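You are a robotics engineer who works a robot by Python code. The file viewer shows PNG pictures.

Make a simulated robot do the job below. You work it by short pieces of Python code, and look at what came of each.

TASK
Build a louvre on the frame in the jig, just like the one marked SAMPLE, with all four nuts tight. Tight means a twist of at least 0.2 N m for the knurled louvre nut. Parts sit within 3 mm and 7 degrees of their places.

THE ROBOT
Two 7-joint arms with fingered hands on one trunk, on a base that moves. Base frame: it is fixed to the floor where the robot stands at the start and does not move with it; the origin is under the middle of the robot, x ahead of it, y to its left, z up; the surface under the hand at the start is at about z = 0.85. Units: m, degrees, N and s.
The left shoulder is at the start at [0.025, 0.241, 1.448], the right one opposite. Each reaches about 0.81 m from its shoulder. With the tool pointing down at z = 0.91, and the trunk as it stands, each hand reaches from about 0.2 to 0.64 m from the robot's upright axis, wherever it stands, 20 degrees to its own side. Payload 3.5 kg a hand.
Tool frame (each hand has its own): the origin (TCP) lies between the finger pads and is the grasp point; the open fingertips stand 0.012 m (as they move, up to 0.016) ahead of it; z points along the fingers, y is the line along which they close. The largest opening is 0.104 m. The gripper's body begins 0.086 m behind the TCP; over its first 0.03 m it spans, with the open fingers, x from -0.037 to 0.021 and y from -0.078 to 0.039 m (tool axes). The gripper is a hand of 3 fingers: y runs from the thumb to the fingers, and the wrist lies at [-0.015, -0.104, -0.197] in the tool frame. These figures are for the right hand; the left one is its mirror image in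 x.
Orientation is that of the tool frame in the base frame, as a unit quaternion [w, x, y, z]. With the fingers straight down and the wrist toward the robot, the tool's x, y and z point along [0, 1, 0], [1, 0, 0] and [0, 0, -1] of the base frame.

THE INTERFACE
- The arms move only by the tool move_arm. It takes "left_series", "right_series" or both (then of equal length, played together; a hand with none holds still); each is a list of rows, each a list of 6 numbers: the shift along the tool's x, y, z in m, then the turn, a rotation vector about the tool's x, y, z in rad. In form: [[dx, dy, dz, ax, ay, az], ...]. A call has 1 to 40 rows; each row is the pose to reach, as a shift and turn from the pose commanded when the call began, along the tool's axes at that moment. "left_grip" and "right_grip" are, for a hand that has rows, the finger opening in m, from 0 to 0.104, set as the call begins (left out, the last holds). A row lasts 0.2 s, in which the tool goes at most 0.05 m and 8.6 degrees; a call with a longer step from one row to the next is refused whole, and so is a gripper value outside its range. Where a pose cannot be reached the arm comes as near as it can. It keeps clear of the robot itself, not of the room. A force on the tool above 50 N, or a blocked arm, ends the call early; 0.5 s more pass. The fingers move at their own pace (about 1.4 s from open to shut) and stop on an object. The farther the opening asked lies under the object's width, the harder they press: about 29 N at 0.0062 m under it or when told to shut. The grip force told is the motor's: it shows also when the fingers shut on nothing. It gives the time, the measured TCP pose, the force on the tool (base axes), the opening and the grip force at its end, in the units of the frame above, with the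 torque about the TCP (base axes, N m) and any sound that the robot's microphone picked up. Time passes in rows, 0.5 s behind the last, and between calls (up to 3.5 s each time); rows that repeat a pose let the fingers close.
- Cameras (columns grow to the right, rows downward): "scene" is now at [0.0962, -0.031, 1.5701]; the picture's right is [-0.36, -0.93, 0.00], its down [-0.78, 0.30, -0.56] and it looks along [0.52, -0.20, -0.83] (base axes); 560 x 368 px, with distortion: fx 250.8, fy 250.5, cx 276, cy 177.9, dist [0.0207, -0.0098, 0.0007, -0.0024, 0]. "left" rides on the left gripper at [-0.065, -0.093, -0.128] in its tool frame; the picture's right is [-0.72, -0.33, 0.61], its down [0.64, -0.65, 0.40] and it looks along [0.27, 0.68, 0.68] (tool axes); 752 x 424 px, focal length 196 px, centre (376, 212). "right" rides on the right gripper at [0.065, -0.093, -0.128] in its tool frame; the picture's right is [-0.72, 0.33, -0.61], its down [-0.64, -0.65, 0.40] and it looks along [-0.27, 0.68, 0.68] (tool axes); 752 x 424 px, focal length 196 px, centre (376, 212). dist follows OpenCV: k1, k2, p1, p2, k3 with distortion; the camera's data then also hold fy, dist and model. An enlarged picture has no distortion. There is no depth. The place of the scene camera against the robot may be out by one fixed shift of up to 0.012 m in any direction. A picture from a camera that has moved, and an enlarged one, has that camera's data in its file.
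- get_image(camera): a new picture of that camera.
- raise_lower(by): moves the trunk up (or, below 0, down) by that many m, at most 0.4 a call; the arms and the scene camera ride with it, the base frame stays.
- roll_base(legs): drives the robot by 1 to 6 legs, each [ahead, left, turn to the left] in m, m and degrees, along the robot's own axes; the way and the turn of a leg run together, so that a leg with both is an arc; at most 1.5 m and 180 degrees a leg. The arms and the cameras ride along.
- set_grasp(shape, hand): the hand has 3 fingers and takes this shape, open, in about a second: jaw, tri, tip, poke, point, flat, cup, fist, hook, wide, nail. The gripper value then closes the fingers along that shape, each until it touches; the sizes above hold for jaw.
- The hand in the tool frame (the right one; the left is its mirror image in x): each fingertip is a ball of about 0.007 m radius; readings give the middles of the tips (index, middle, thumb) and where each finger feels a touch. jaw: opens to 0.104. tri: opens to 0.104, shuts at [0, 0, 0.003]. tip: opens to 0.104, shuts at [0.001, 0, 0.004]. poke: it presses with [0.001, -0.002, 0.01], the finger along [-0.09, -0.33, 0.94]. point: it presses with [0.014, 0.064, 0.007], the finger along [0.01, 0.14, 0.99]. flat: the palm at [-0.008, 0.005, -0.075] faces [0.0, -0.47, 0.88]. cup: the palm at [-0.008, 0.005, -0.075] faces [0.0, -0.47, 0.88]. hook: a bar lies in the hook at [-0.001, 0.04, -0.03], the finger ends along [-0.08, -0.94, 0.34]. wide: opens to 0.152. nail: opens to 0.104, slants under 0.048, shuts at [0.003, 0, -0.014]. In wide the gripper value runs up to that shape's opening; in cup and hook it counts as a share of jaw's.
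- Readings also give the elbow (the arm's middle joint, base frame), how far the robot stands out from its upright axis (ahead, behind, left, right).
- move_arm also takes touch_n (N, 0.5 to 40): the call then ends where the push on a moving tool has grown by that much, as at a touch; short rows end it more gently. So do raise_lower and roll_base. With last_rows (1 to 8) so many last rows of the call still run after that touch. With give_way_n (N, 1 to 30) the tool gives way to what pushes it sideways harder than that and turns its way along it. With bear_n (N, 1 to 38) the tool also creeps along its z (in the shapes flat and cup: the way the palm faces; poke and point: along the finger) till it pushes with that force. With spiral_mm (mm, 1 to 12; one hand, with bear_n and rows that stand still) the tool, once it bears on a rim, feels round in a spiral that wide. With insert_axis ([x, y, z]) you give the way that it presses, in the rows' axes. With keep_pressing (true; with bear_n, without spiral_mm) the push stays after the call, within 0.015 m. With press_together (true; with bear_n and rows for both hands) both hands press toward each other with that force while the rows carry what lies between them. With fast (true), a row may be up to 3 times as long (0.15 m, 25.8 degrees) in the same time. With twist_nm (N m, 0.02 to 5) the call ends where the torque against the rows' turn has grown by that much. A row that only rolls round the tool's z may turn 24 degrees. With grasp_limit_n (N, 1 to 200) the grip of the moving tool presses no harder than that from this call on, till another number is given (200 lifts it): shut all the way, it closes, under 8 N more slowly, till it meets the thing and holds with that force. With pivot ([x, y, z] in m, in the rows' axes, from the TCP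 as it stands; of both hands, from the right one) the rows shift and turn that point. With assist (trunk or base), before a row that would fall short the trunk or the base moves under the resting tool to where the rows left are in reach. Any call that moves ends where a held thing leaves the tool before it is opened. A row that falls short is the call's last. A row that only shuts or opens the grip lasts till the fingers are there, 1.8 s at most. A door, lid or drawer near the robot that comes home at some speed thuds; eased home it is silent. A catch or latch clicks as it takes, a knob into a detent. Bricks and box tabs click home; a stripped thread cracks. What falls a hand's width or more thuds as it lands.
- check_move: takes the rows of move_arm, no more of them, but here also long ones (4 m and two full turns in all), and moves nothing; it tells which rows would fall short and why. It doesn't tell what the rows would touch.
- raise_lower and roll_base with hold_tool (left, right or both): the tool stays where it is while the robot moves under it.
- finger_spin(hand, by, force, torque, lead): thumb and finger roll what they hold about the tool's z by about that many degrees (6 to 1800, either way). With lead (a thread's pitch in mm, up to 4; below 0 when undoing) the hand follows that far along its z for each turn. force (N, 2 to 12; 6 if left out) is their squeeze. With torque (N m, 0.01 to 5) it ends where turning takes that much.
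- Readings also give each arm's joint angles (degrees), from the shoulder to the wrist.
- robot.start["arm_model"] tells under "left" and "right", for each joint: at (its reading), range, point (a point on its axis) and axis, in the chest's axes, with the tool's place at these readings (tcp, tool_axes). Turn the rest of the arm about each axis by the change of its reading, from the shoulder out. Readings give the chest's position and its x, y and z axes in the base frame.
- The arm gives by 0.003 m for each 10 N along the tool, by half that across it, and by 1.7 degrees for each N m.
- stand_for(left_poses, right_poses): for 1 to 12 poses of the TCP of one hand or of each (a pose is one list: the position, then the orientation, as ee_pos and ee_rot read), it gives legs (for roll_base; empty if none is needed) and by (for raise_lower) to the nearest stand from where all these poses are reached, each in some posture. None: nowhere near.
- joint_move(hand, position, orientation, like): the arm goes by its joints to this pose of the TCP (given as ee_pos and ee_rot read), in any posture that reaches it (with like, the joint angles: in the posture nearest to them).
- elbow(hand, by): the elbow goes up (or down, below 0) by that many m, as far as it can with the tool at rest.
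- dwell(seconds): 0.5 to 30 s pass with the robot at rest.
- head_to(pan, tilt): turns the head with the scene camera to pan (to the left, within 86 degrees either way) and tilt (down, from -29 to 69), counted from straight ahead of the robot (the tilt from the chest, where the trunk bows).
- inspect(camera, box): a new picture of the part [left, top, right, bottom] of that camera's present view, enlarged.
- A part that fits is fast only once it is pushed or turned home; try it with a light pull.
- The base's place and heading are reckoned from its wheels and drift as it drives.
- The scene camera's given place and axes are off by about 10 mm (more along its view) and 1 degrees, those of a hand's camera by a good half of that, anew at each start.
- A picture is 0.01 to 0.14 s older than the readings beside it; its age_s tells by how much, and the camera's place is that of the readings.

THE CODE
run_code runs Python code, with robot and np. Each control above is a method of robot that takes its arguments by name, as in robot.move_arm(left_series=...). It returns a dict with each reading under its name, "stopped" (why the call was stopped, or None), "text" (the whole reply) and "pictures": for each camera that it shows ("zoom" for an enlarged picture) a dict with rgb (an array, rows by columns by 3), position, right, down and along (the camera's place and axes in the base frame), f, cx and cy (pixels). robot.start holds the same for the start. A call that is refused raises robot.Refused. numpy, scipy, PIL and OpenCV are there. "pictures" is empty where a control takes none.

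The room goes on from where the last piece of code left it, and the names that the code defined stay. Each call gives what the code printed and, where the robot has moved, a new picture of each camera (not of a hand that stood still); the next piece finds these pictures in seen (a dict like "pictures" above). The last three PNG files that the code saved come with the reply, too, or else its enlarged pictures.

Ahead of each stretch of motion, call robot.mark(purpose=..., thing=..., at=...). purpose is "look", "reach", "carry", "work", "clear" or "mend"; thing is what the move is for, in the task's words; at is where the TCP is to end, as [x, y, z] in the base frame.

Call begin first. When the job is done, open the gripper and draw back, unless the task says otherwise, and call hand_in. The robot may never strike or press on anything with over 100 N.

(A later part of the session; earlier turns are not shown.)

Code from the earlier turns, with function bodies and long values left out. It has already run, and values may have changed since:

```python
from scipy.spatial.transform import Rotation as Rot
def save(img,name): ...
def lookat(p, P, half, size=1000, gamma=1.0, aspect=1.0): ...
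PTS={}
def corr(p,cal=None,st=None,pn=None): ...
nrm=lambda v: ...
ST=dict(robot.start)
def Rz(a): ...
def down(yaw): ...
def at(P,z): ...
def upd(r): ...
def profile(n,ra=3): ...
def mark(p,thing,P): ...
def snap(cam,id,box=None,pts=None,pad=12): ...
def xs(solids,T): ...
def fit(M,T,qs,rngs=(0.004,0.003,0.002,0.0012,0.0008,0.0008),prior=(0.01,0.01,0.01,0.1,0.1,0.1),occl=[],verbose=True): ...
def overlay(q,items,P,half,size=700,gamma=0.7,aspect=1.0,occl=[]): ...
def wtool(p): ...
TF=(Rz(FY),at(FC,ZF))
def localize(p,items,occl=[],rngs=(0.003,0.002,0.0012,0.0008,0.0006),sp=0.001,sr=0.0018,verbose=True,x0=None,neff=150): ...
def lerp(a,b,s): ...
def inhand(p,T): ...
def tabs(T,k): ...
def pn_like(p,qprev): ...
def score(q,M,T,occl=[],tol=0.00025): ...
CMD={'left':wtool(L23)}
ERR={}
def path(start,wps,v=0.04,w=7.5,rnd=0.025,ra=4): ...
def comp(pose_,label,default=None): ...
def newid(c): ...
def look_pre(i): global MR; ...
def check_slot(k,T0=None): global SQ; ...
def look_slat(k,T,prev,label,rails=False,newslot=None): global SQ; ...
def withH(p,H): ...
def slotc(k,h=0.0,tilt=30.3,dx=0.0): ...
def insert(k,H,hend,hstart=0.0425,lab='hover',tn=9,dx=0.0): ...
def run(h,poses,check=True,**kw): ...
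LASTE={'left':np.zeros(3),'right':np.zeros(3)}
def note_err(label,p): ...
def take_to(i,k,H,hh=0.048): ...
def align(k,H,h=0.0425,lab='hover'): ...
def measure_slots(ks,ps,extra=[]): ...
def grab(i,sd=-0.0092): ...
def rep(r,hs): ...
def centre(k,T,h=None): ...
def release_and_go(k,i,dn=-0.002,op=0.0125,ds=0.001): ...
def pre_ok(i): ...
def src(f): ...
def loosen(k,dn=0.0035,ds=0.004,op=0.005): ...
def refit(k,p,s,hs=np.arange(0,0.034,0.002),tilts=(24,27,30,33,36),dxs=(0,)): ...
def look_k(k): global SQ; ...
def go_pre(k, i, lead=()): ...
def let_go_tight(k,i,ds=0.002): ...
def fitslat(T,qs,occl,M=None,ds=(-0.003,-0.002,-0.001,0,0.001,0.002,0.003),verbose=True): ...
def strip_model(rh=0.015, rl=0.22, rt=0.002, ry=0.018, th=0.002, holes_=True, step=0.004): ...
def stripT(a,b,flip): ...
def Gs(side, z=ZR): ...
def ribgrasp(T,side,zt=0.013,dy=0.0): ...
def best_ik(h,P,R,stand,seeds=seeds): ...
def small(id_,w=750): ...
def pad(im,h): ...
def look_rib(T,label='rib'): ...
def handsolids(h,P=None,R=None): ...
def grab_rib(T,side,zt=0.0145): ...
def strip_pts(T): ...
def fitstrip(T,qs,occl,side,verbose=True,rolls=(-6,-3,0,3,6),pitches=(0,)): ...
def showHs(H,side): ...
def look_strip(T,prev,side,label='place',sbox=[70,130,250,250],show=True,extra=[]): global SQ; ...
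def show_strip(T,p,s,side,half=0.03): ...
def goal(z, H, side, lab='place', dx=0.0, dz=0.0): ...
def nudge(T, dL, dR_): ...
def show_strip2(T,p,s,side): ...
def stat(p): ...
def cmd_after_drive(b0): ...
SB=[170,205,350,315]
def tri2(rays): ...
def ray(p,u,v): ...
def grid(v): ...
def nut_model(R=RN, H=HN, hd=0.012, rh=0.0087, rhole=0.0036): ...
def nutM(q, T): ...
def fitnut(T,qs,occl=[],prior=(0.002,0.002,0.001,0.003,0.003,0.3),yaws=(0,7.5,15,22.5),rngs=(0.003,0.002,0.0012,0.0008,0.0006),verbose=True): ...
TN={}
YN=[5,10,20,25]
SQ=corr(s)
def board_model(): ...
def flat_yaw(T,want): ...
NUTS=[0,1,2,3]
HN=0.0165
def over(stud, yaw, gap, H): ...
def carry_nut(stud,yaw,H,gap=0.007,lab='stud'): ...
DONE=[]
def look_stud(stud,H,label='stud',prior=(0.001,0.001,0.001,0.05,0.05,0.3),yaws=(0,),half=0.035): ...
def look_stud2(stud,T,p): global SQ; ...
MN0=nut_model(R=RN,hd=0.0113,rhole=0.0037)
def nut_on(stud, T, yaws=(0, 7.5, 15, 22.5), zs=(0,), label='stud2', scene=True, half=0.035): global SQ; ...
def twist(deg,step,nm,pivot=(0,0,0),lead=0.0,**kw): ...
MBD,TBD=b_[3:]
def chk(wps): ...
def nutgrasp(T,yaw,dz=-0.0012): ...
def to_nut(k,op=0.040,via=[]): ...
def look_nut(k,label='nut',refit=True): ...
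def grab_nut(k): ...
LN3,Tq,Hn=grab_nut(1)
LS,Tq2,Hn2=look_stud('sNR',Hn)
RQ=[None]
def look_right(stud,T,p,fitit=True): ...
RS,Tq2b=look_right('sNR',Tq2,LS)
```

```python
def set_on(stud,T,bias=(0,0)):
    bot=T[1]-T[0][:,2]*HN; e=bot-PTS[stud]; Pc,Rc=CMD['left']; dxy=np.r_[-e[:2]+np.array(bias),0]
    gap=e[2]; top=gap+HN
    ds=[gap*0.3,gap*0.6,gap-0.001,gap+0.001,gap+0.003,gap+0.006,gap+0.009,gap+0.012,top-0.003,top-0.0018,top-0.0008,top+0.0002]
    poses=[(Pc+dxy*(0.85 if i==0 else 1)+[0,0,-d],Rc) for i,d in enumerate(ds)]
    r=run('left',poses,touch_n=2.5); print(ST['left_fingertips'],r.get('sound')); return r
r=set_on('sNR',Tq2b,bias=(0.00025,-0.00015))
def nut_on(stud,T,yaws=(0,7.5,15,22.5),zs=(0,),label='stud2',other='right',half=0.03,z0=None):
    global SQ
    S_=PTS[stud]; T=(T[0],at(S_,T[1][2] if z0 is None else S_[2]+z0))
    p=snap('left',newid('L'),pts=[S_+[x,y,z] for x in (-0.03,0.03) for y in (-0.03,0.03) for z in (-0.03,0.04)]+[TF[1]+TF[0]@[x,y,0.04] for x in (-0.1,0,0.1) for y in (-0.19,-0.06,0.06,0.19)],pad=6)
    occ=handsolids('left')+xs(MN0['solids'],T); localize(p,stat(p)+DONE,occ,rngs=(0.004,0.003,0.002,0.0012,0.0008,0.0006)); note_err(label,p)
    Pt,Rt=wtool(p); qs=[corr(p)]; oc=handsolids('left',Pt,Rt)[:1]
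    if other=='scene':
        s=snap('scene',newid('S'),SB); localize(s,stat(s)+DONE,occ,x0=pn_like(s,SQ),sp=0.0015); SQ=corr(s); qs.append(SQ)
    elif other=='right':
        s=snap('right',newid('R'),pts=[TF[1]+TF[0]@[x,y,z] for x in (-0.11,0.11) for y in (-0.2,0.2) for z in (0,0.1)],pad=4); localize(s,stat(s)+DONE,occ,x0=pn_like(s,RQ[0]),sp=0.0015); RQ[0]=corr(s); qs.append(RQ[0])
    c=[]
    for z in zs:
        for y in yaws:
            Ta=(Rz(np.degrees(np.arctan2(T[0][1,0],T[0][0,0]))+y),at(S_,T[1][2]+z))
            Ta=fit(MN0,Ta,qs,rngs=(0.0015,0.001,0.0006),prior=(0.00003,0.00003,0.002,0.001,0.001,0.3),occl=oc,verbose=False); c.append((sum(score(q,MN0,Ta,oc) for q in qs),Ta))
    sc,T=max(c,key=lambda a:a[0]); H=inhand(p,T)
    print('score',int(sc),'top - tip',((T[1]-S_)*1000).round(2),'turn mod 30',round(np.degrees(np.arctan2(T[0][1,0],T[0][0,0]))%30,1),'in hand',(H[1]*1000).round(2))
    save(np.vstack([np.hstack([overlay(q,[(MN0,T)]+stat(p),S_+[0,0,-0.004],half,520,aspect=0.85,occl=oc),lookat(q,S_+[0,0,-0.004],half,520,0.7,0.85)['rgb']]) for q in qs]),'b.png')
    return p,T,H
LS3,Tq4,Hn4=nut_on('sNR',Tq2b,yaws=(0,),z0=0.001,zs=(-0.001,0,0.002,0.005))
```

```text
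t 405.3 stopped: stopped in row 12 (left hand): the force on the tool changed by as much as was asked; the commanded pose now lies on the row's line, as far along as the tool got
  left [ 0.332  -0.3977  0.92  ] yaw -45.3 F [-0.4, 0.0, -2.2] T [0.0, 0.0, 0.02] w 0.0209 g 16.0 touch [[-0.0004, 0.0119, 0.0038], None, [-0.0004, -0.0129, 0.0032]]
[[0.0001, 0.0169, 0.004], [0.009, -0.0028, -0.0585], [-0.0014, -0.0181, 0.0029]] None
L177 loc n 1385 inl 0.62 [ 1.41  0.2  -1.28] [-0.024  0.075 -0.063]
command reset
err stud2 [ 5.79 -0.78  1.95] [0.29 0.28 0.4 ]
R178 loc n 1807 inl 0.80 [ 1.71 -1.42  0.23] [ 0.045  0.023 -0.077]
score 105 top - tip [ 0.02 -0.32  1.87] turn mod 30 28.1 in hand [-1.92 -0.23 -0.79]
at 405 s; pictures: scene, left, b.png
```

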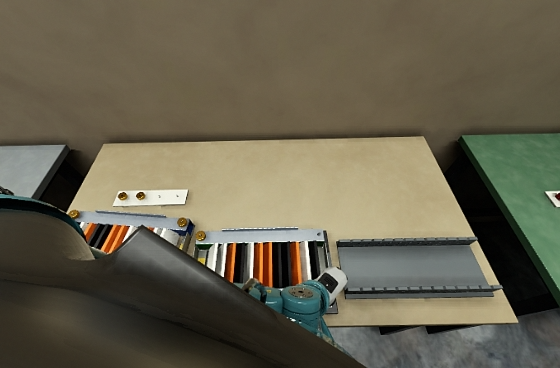

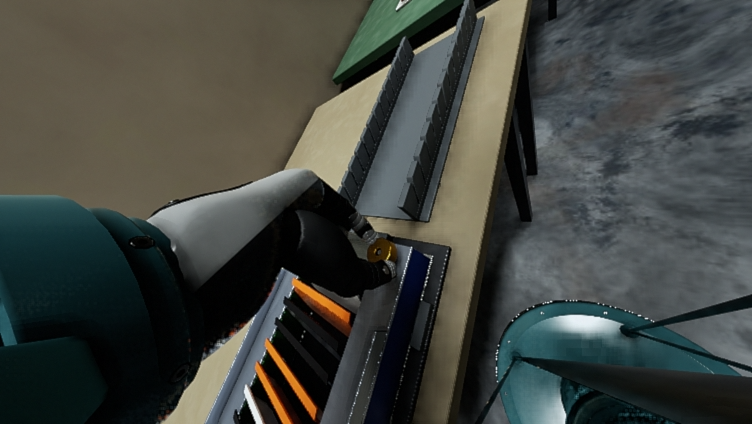

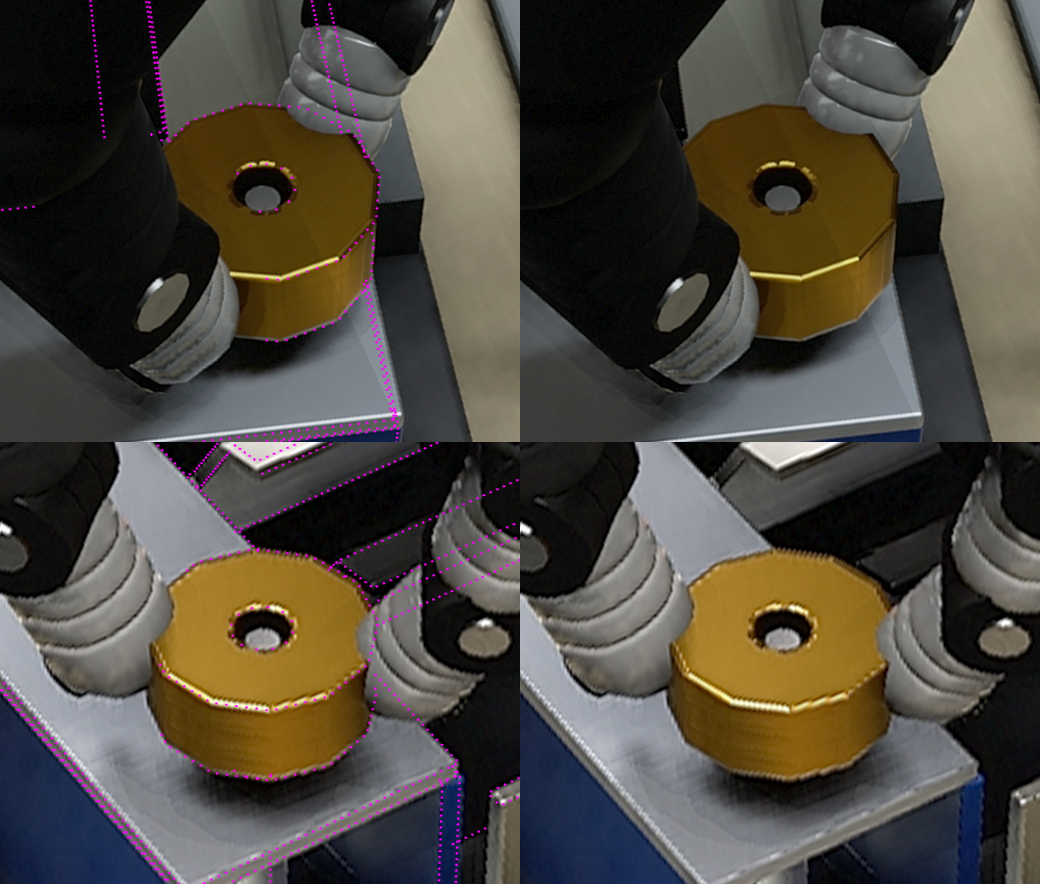

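```python
def spin(stud,H,by=1080,lead=1.3,want=(-0.0003,0.0,-0.002)):
    mark('work','nut',PTS[stud]+[0,0,-0.004])
    d=H[1]-np.array(want)
    if np.abs(d).max()>0.0009:
        Pc,Rc=CMD['left']; run('left',[(Pc+Rc@d,Rc)])
    r=upd(robot.finger_spin(hand='left',by=by,force=8,torque=0.3,lead=lead)); rep(r,['left']); print(r['text'].split('head pan')[1]); print(r.get('sound'))
    CMD['left']=(None,CMD['left'][1]); return r
r=spin('sNR',Hn4)
LS4,Tq5,Hn5=nut_on('sNR',Tq4,z0=-0.003,zs=(0,0.001,0.002,0.004))
```

```text
t 405.7 stopped: None
  left [ 0.3318 -0.3968  0.9209] yaw -45.3 F [1.8, 1.6, 1.9] T [0.01, -0.03, 0.03] w 0.0209 g 16.1 touch [[0.0001, 0.012, 0.004], None, [0.0, -0.0129, 0.002]]
t 465.0 stopped: None
  left [ 0.3304 -0.3986  0.9154] yaw -45.3 F [-0.3, 0.3, 0.8] T [0.02, -0.02, 0.01] w 0.0311 g 0.0 touch None
  | fingers rolled: 1077.0
  | strokes: 30
, tilt: [30.0, 54.0]
fingers rolled: 1077.0
strokes: 30
None
L179 loc n 1327 inl 0.65 [ 1.5   0.23 -0.75] [0.015 0.011 0.   ]
command reset
err stud2 [ 5.79 -0.78  1.95] [0.28 0.22 0.32]
R180 loc n 1784 inl 0.78 [ 1.78 -1.59  0.13] [ 0.058  0.028 -0.066]
score 128 top - tip [ 0.22 -0.06 -2.64] turn mod 30 15.7 in hand [-0.05  0.18 -1.63]
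at 465 s; pictures: scene, left, b.png
```

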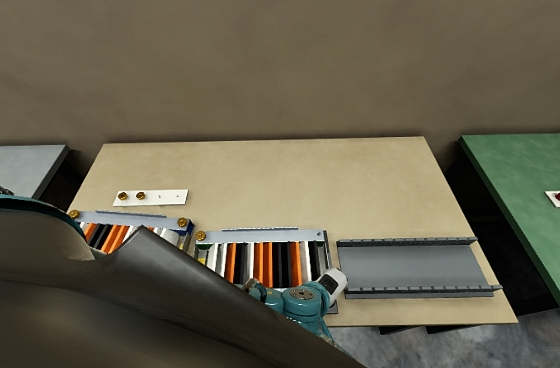

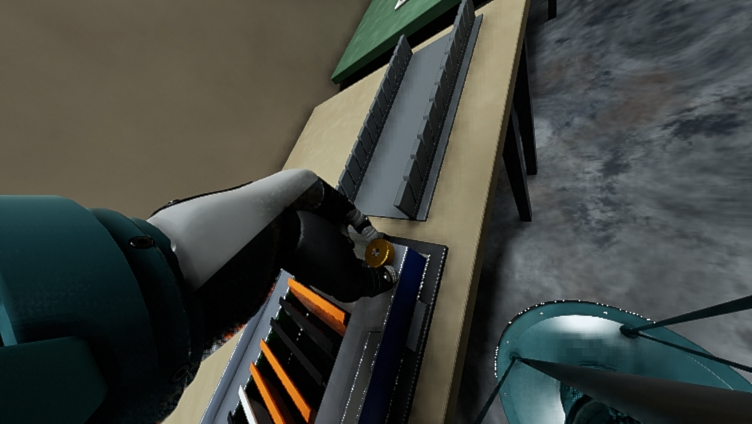

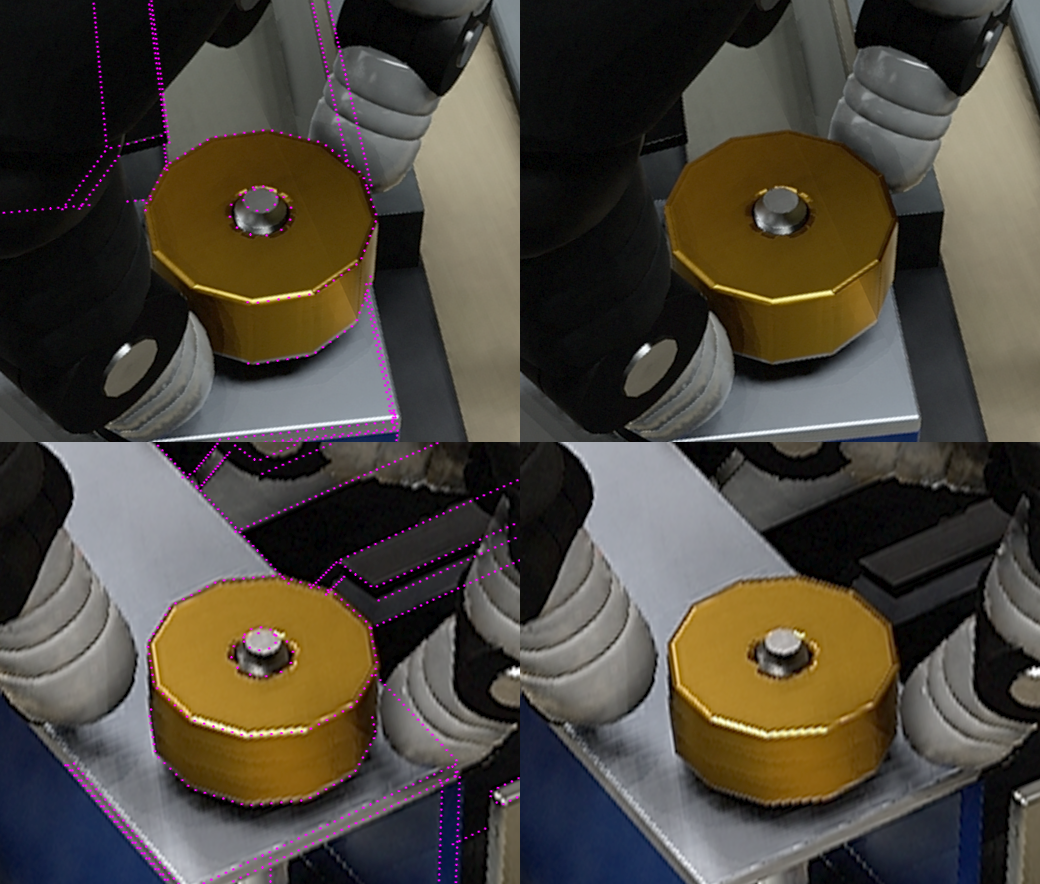

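```python
r=upd(robot.move_arm(left_series=[[0,0,0,0,0,0]]*2,left_grip=0.0,grasp_limit_n=200)); rep(r,['left']); print(ST['left_fingertips'])
r=twist(72,4,0.29,pivot=(0.0,0.0002,0))
LS5,Tq6,Hn6=nut_on('sNR',Tq5,zs=(0,))
```

```text
t 466.5 stopped: None
  left [ 0.3304 -0.3987  0.9149] yaw -45.5 F [-0.27, -0.24, 0.06] T [-0.01, 0.01, -0.04] w 0.0154 g 29.3 touch [[-0.0008, 0.0129, 0.004], None, [0.0016, -0.0124, 0.0035]]
[[-0.0009, 0.0164, 0.004], [0.0086, -0.0038, -0.0547], [0.002, -0.0171, 0.0032]]
t 472.6 stopped: None
  left [ 0.3311 -0.3995  0.9146] yaw -116.9 F [-0.6, -0.2, -0.2] T [-0.02, 0.0, 0.24] w 0.016 g 29.4 touch [[-0.0011, 0.0131, 0.0042], None, [-0.0004, -0.0125, 0.0038]]
turned 71.4 tips [[0.0007, 0.0165, 0.0038], [0.008, -0.0031, -0.0581], [-0.0018, -0.0169, 0.003]] sound None
L181 loc n 894 inl 0.63 [ 0.45 -1.87 -0.26] [-0.045  0.03   0.073]
command reset
err stud2 [ 5.79 -0.78  1.95] [0.03 0.01 0.87]
R182 loc n 2465 inl 0.82 [ 2.03 -1.8  -0.08] [ 0.079  0.027 -0.05 ]
score 86 top - tip [-0.01 -0.38 -2.54] turn mod 30 7.8 in hand [-0.31  0.45 -1.21]
at 473 s; pictures: scene, left, b.png
```

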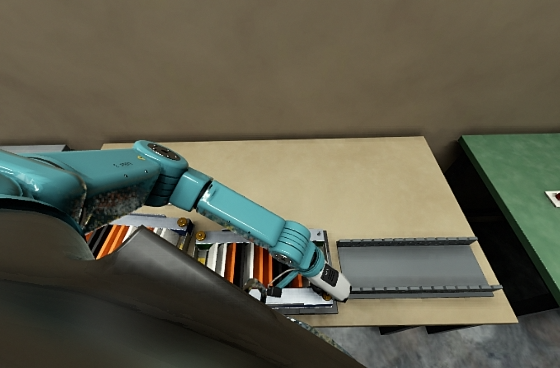

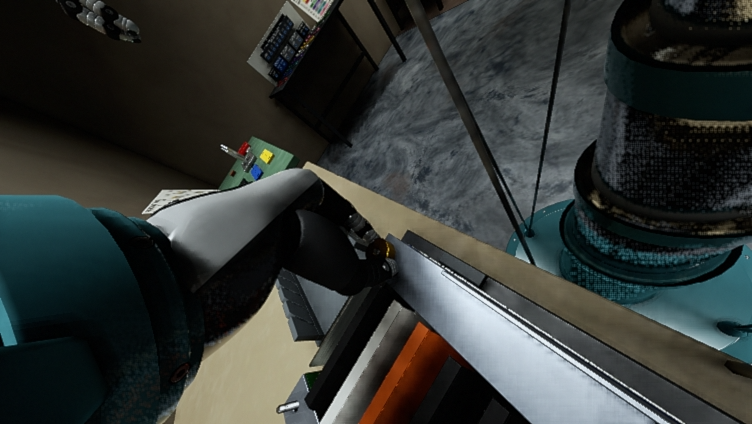

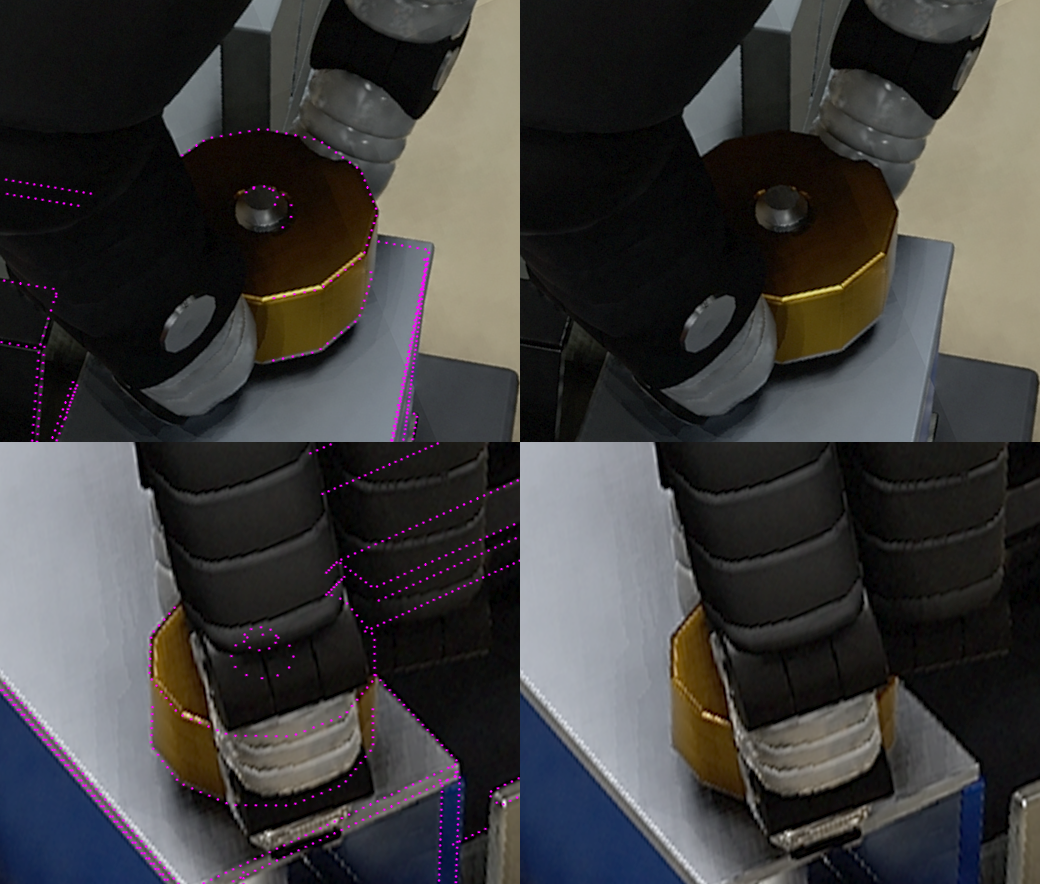

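```python
g_=robot.get_image(camera='left'); print([k for k in g_.keys()][:30]); print(g_['text'][:300])
def torq(n=3):
    v=[upd(robot.dwell(seconds=0.5))['left_wrist_torque'] for i in range(n)]; print('torque',v); return np.mean(v,0)[2]
print(torq(3))
```

```text
['stopped', 'text', 'taken', 'pictures']
taken
torque [[0.02, 0.01, 0.28], [-0.07, 0.03, 0.24], [0.01, -0.01, 0.26]]
0.26
at 474 s; pictures: scene
```

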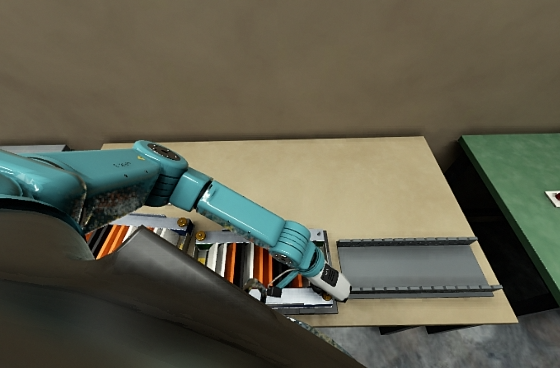

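```python
def regrip(back):
    n=int(np.ceil(back/15))
    r=upd(robot.move_arm(left_series=[[0,0,0,0,0,0]]*3+[[0,0,0,0,0,-float(np.radians(back*(i+1)/n))] for i in range(n)],left_grip=0.032)); rep(r,['left'])
    CMD['left']=(None,CMD['left'][1]@Rz(-back))
    r=upd(robot.move_arm(left_series=[[0,0,0,0,0,0]]*2,left_grip=0.0)); rep(r,['left'])
regrip(45)
r=twist(42,3,0.31,pivot=(0.0,0.0002,0))
LS6,Tq7,Hn7=nut_on('sNR',Tq6,zs=(0,))
```

```text
t 477.3 stopped: None
  left [ 0.3306 -0.3996  0.9149] yaw -72.2 F [-0.4, -0.4, 0.6] T [0.01, 0.01, 0.0] w 0.0345 g 0.0 touch None
t 478.8 stopped: None
  left [ 0.3307 -0.3994  0.9145] yaw -72.1 F [-0.14, 0.1, 0.05] T [0.03, 0.02, 0.05] w 0.0215 g 28.9 touch [[-0.0011, 0.0139, 0.003], None, [0.0001, -0.0119, 0.0021]]
t 482.9 stopped: None
  left [ 0.3196 -0.3911  0.9127] yaw -114.5 F [-14.5, 12.3, 0.6] T [0.01, 0.05, 0.09] w 0.01 g 0.1 touch None
turned 42.3 tips [[-0.0036, -0.0023, -0.0018], [0.0091, -0.0015, -0.0589], [-0.0021, -0.007, 0.0005]] sound None
L183 loc n 814 inl 0.65 [ 2.7  -0.99 -0.09] [-0.05  -0.094 -0.062]
command reset
err stud2 [ 5.79 -0.78  1.95] [0.64 0.89 0.22]
R184 loc n 2362 inl 0.80 [ 3.28  0.35 -0.58] [ 0.205  0.063 -0.153]
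score 61 top - tip [ 0.01 -0.43 -2.4 ] turn mod 30 6.5 in hand [13.51  2.04 -2.41]
at 483 s; pictures: scene, left, b.png
```

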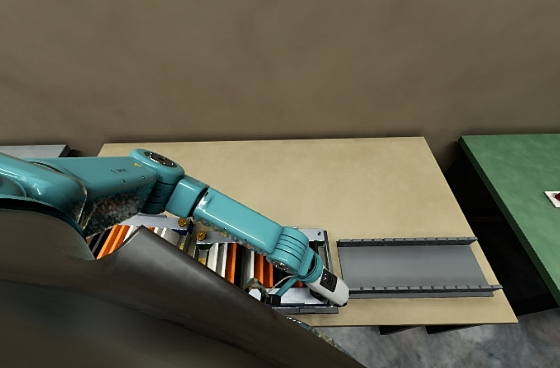

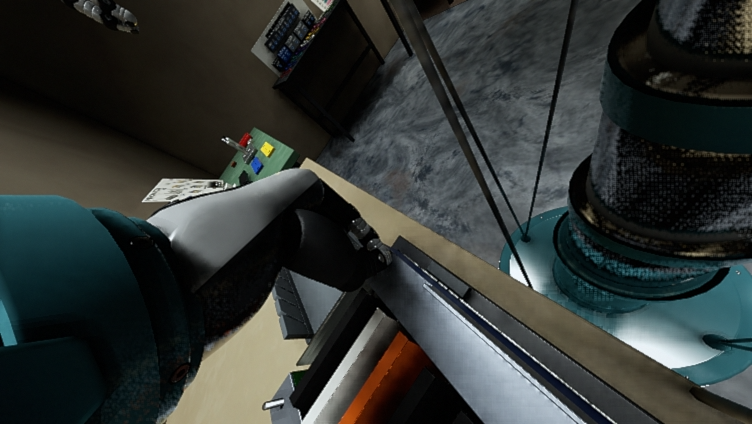

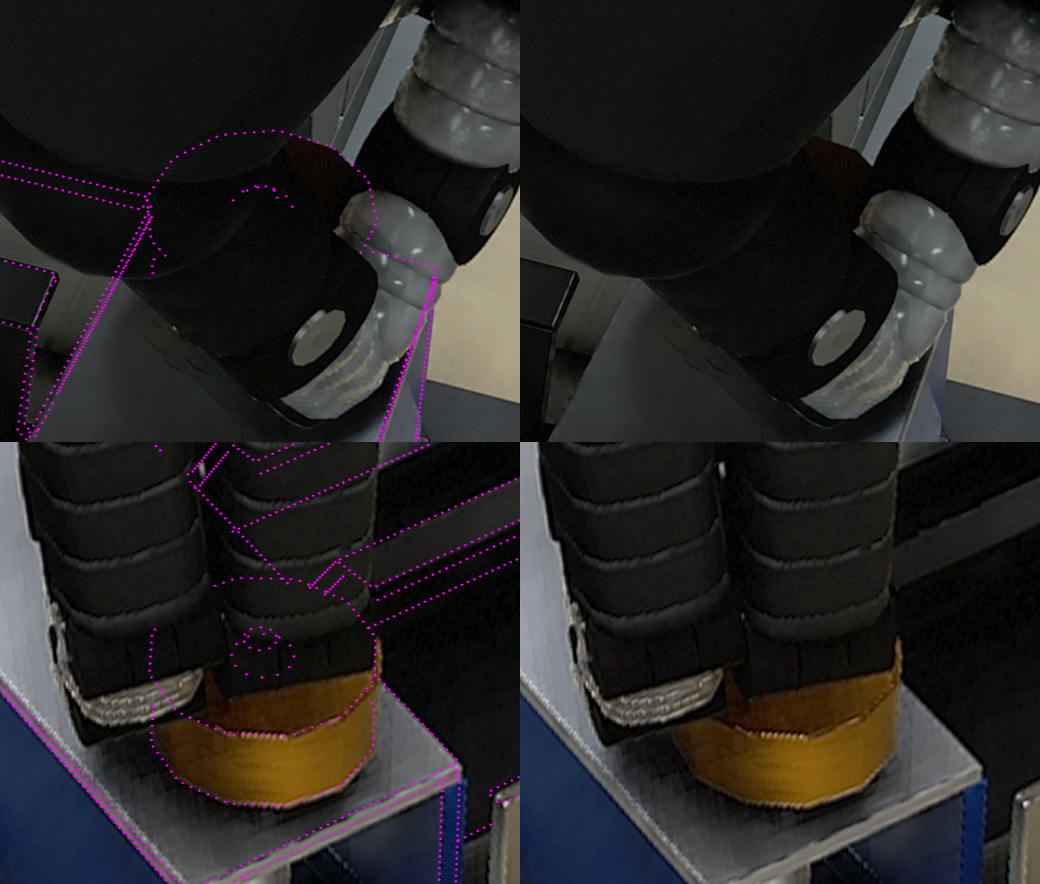

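```python
mark('mend','nut',PTS['sNR']+[0,0,-0.004])
r=upd(robot.move_arm(left_series=[[0,0,0,0,0,0]]*4,left_grip=0.034)); rep(r,['left']); print(ST['left_fingertips'],r.get('sound'),ST['robot x, y, heading'],ST['chest position'])
CMD['left']=(None,CMD['left'][1])
LS7,Tq8,Hn8=nut_on('sNR',Tq7,zs=(0,))
```

```text
t 486.0 stopped: None
  left [ 0.3192 -0.3918  0.9133] yaw -114.5 F [-0.39, 1.48, -0.21] T [-0.02, 0.0, -0.04] w 0.032 g 0.0 touch None
[[-0.0002, 0.024, 0.0042], [0.009, -0.0033, -0.0477], [0.0004, -0.025, 0.0028]] None [0.1198, -0.25, -35.0] [0.1238, -0.2544, 1.4494]
L185 loc n 805 inl 0.69 [ 1.59 -1.36 -0.55] [-0.044 -0.119 -0.083]
command reset
err stud2 [ 5.79 -0.78  1.95] [ 0.72  1.04 -0.05]
R186 loc n 2323 inl 0.79 [ 1.04 -0.28 -0.26] [-0.069  0.012 -0.148]
score 74 top - tip [ 0.07 -0.01 -2.56] turn mod 30 3.0 in hand [14.82  1.15 -2.88]
at 486 s; pictures: scene, left, b.png
```

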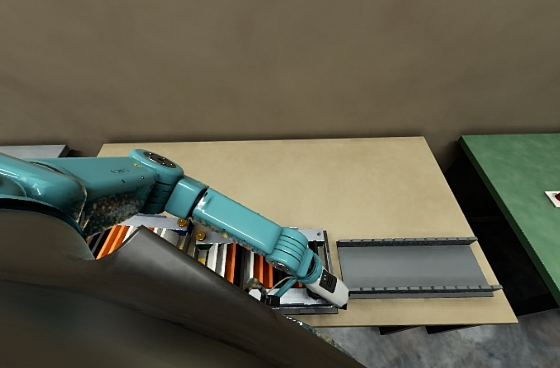

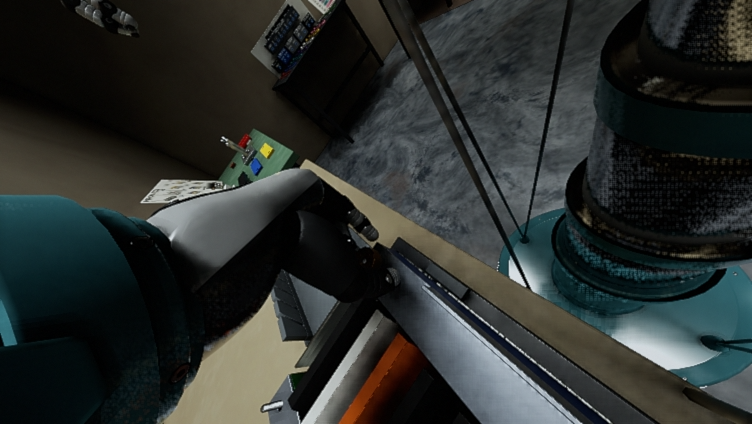

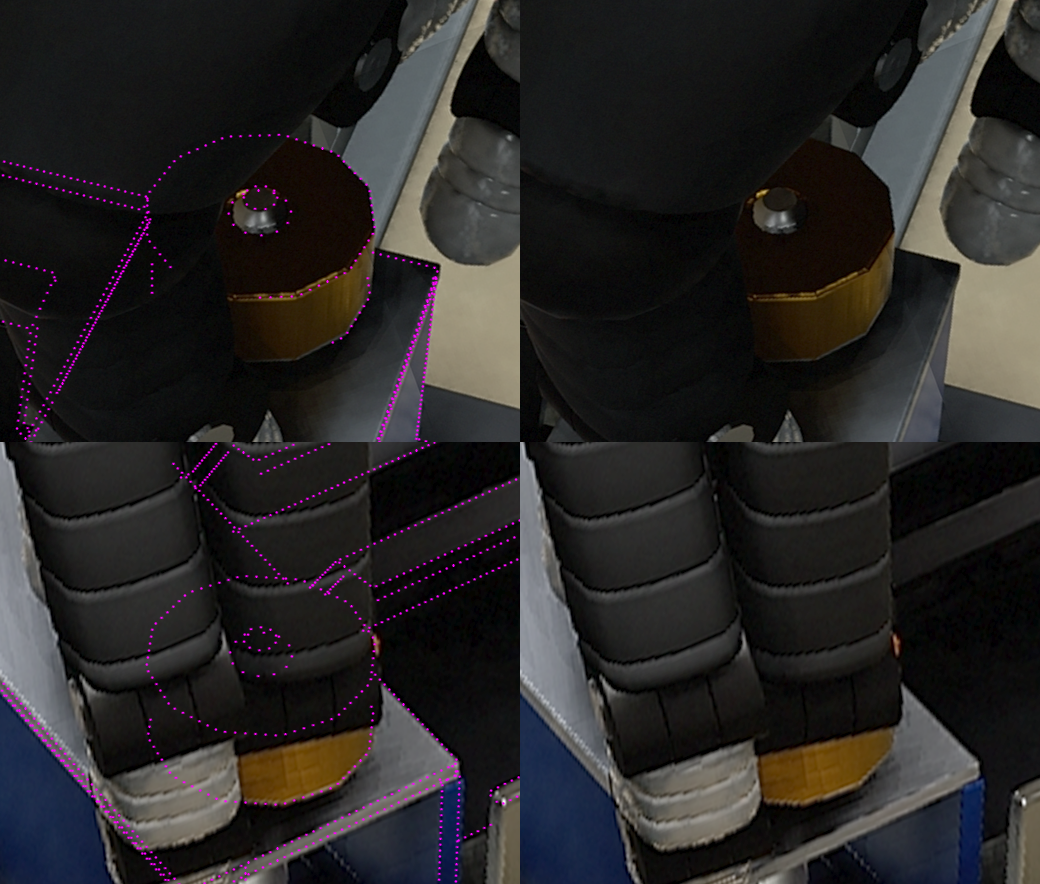

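```python
def rebase(p,e):
    Pt,Rt=wtool(p); CMD['left']=(Pt-e[0],Rot.from_rotvec(-e[1]).as_matrix()@Rt); LASTE['left']=e[0]
E0=(np.array([0.0045,-0.0012,0.002]),np.radians([0.15,0.1,0.55])); ERR['stud2']=E0; rebase(LS7,E0)
R_=down(-95.0); g=comp((at(PTS['sNR'],Tq8[1][2]-0.002)-R_@[-0.0002,0.0002,0],R_),'stud2')
r=run('left',[lerp(CMD['left'],g,s) for s in (0.2,0.55,0.85,1)],touch_n=5)
LS8,Tq9,Hn9=nut_on('sNR',Tq8,zs=(0,))
```

```text
t 487.3 stopped: None
  left [ 0.3431 -0.4047  0.9151] yaw -94.3 F [-0.2, 0.3, 0.6] T [0.01, -0.01, -0.01] w 0.032 g 0.1 touch None
L187 loc n 872 inl 0.61 [ 2.82 -0.01 -1.88] [ 0.011  0.069 -0.337]
err stud2 [17.03 -8.65  3.16] [-0.11 -1.07  0.87]
R188 loc n 2137 inl 0.81 [ 0.81 -0.04 -0.31] [-0.077 -0.005 -0.169]
score 132 top - tip [ 0.19 -0.22 -2.53] turn mod 30 3.1 in hand [-13.07  -6.    -1.15]
at 487 s; pictures: scene, left, b.png
```

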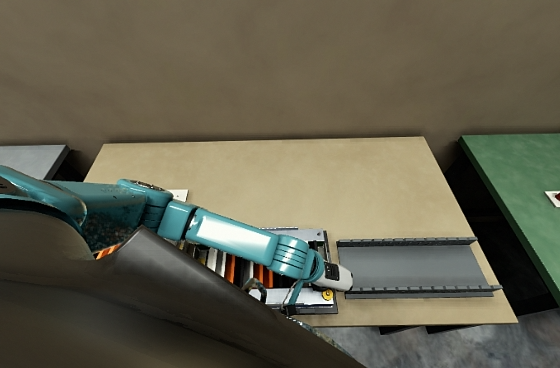

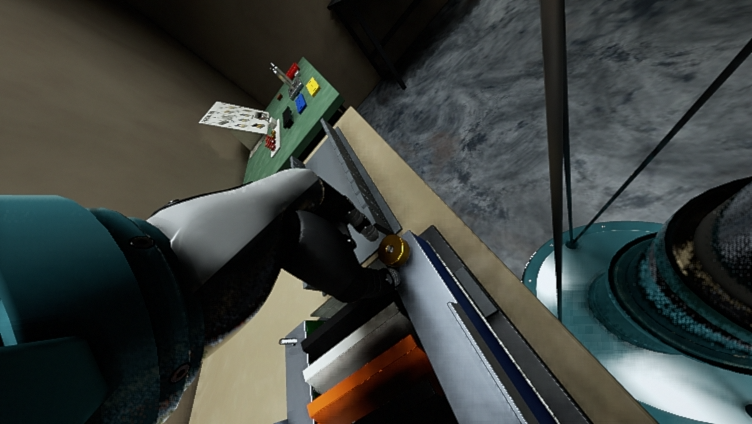

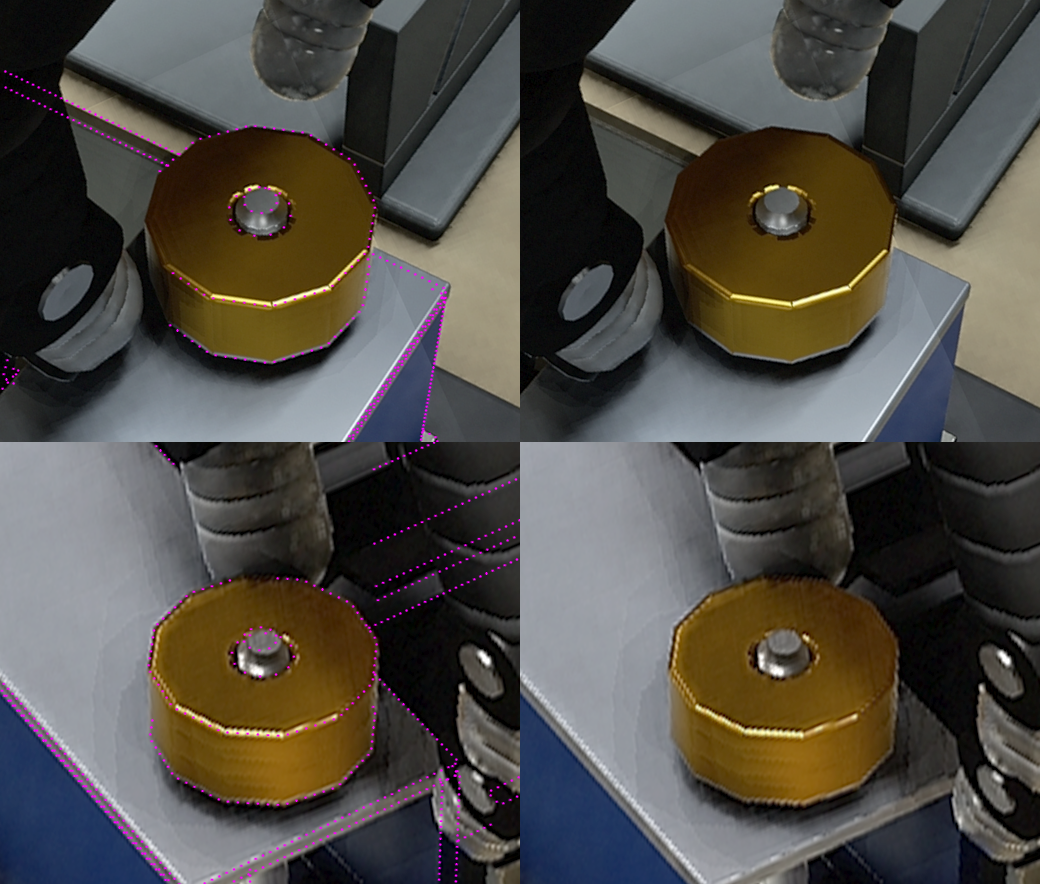

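```python
ERR['stud2']=E0; rebase(LS8,E0)
g=comp((at(PTS['sNR'],Tq9[1][2]-0.002)-R_@[-0.0002,0.0002,0],R_),'stud2')
r=run('left',[lerp(CMD['left'],g,s) for s in (0.25,0.7,1)],touch_n=5)
LS9,Tq10,Hn10=nut_on('sNR',Tq9,zs=(0,),yaws=(0,))
```

```text
t 488.8 stopped: None
  left [ 0.3319 -0.3987  0.9152] yaw -94.6 F [-0.1, -0.8, 0.2] T [-0.01, -0.01, 0.0] w 0.032 g 0.0 touch None
L189 loc n 915 inl 0.68 [ 3.1  -1.08 -0.97] [-0.049 -0.022 -0.112]
err stud2 [ 4.69 -0.97  2.15] [-0.09 -0.11  0.72]
R190 loc n 1981 inl 0.82 [ 0.79 -0.09 -0.25] [-0.083 -0.003 -0.182]
score 120 top - tip [ 0.09 -0.11 -2.54] turn mod 30 3.0 in hand [-0.27  0.56 -1.84]
at 489 s; pictures: scene, left, b.png
```

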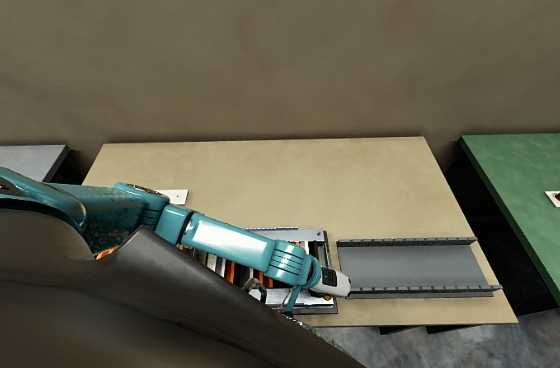

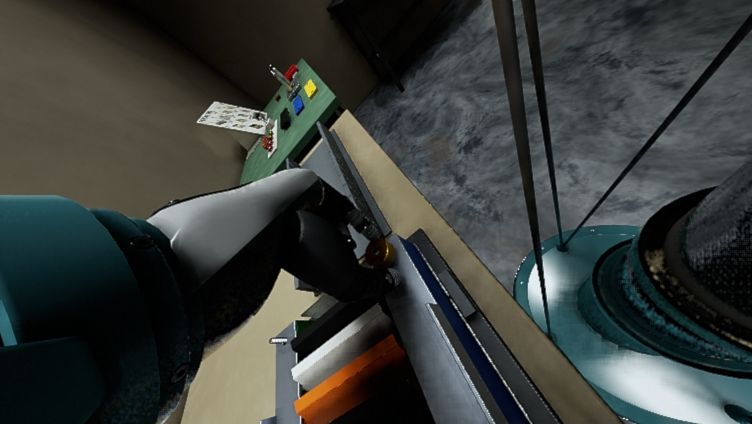

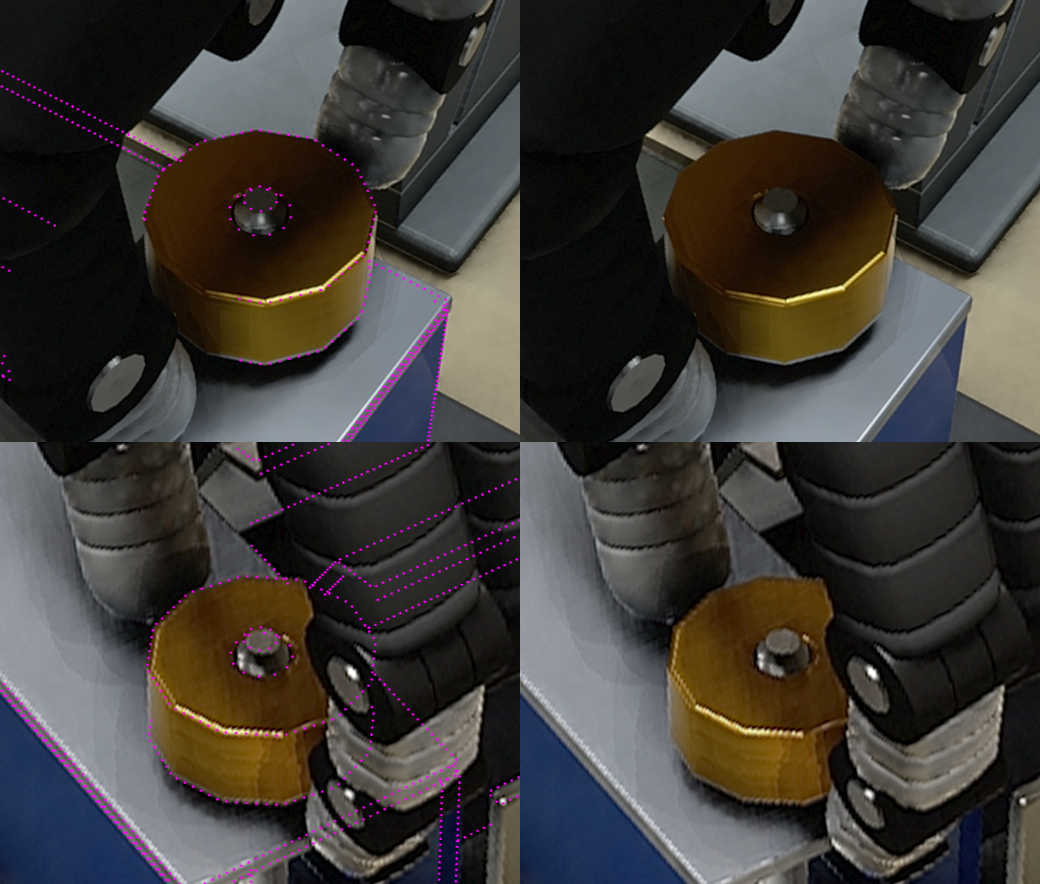

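```python
mark('work','nut',PTS['sNR']+[0,0,-0.004])
r=upd(robot.move_arm(left_series=[[0,0,0,0,0,0]]*2,left_grip=0.0)); rep(r,['left']); print(ST['left_fingertips'])
r=twist(16,2,0.22,pivot=(-0.0002,0.0004,0))
LS10,Tq11,Hn11=nut_on('sNR',Tq10,zs=(0,))
```

```text
t 490.3 stopped: None
  left [ 0.3324 -0.3991  0.9149] yaw -94.8 F [-0.38, -0.95, 0.14] T [-0.04, -0.02, -0.1] w 0.0178 g 29.0 touch [[0.0003, 0.0134, 0.0041], None, [-0.0002, -0.0119, 0.0021]]
[[0.0006, 0.0165, 0.0038], [0.0095, -0.0036, -0.055], [0.0016, -0.0169, 0.002]]
t 492.4 stopped: None
  left [ 0.3347 -0.3979  0.9155] yaw -110.7 F [3.3, -2.2, -0.2] T [-0.05, -0.03, 0.14] w 0.0177 g 28.9 touch [[0.0009, 0.0137, 0.0046], None, [-0.0032, -0.0127, 0.0021]]
turned 15.9 tips [[0.0006, 0.0165, 0.0038], [0.0096, -0.0021, -0.0575], [-0.0046, -0.016, 0.0031]] sound None
L191 loc n 861 inl 0.67 [ 1.24 -0.16 -0.07] [-0.043 -0.07  -0.122]
command reset
err stud2 [ 4.69 -0.97  2.15] [-0.42 -0.22  0.73]
R192 loc n 2335 inl 0.81 [ 0.81 -0.03 -0.32] [ 0.046 -0.069 -0.255]
score 100 top - tip [ 0.18 -0.21 -2.75] turn mod 30 3.3 in hand [-2.69  0.84 -1.71]
at 492 s; pictures: scene, left, b.png
```

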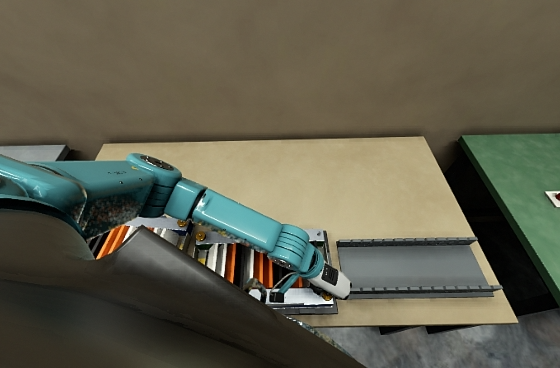

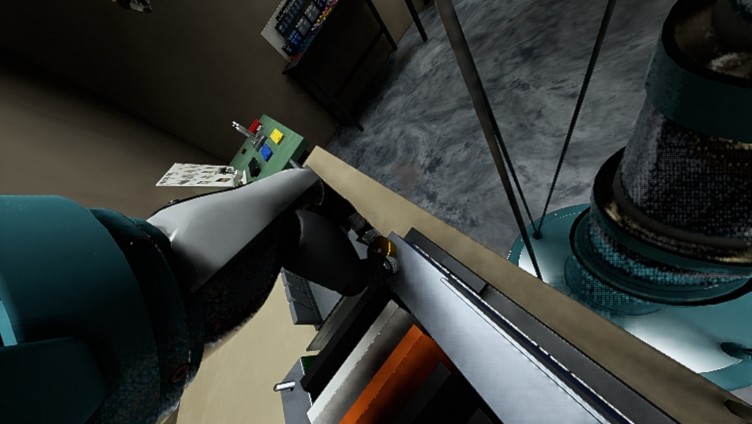

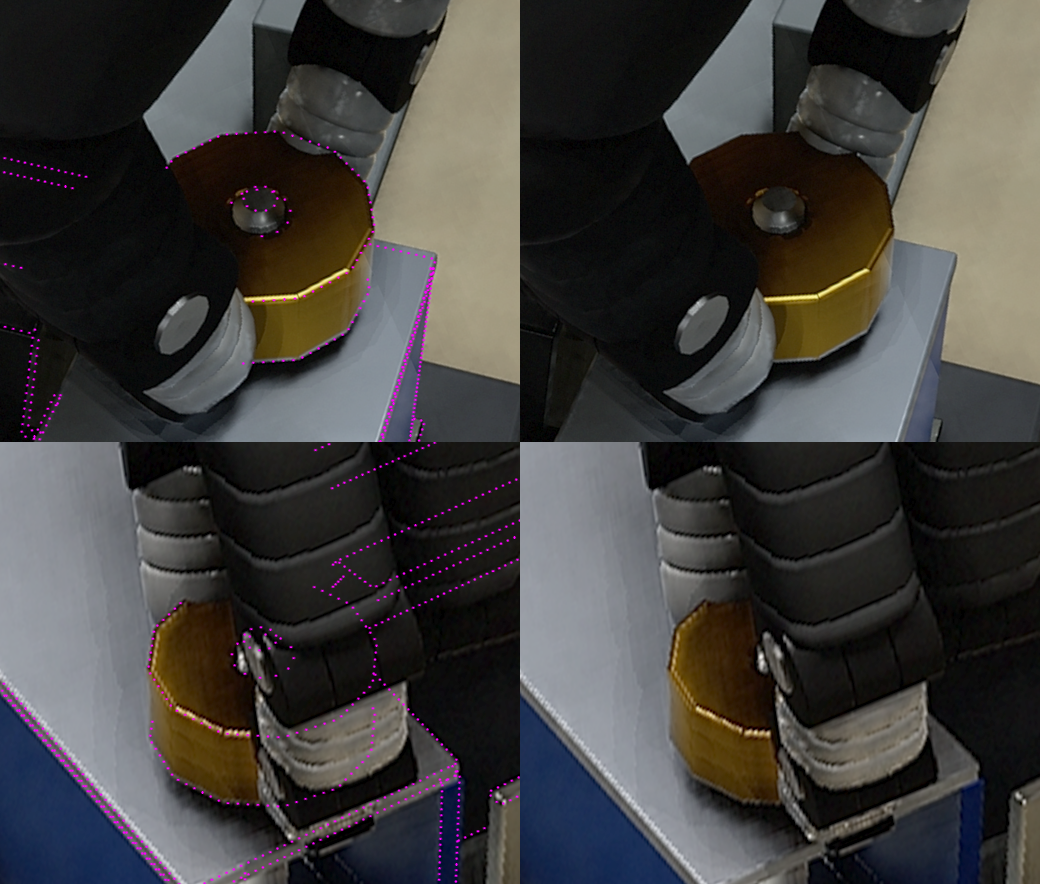

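```python
r=twist(7.5,1.5,0.12,pivot=(-0.0012,0.0004,0))
print(torq(2), ST['left_fingertips'],ST['left_touch'],ST['left_wrist_force'])
LS11,Tq12,Hn12=nut_on('sNR',Tq11,zs=(0,))
```

```text
t 494.5 stopped: stopped in row 5 (left hand): the torque grew by the amount asked; the commanded pose is now the measured one
  left [ 0.3321 -0.3986  0.9149] yaw -117.6 F [0.6, -1.1, 0.0] T [-0.06, 0.05, 0.25] w 0.0175 g 28.9 touch [[0.0001, 0.0132, 0.0048], None, [-0.0033, -0.0121, 0.0022]]
turned 6.9 tips [[0.0006, 0.0165, 0.0038], [0.0096, -0.0021, -0.0575], [-0.0046, -0.016, 0.0031]] sound None
torque [[-0.06, 0.0, 0.26], [-0.05, -0.01, 0.29]]
0.275 [[0.0006, 0.0165, 0.0038], [0.0096, -0.0021, -0.0575], [-0.0025, -0.0158, 0.0023]] [[0.0004, 0.013, 0.0039], None, [-0.0029, -0.0116, 0.0019]] [-0.6, 0.0, 0.1]
L193 loc n 925 inl 0.70 [ 1.39  0.24 -0.83] [ 0.012 -0.022 -0.153]
command reset
err stud2 [ 4.69 -0.97  2.15] [-0.45  0.05  0.85]
R194 loc n 2504 inl 0.83 [ 0.64  0.05 -1.62] [ 0.047 -0.012 -0.2  ]
score 97 top - tip [ 0.05 -0.35 -2.38] turn mod 30 3.7 in hand [-1.69  0.75 -1.7 ]
at 496 s; pictures: scene, left, b.png
```

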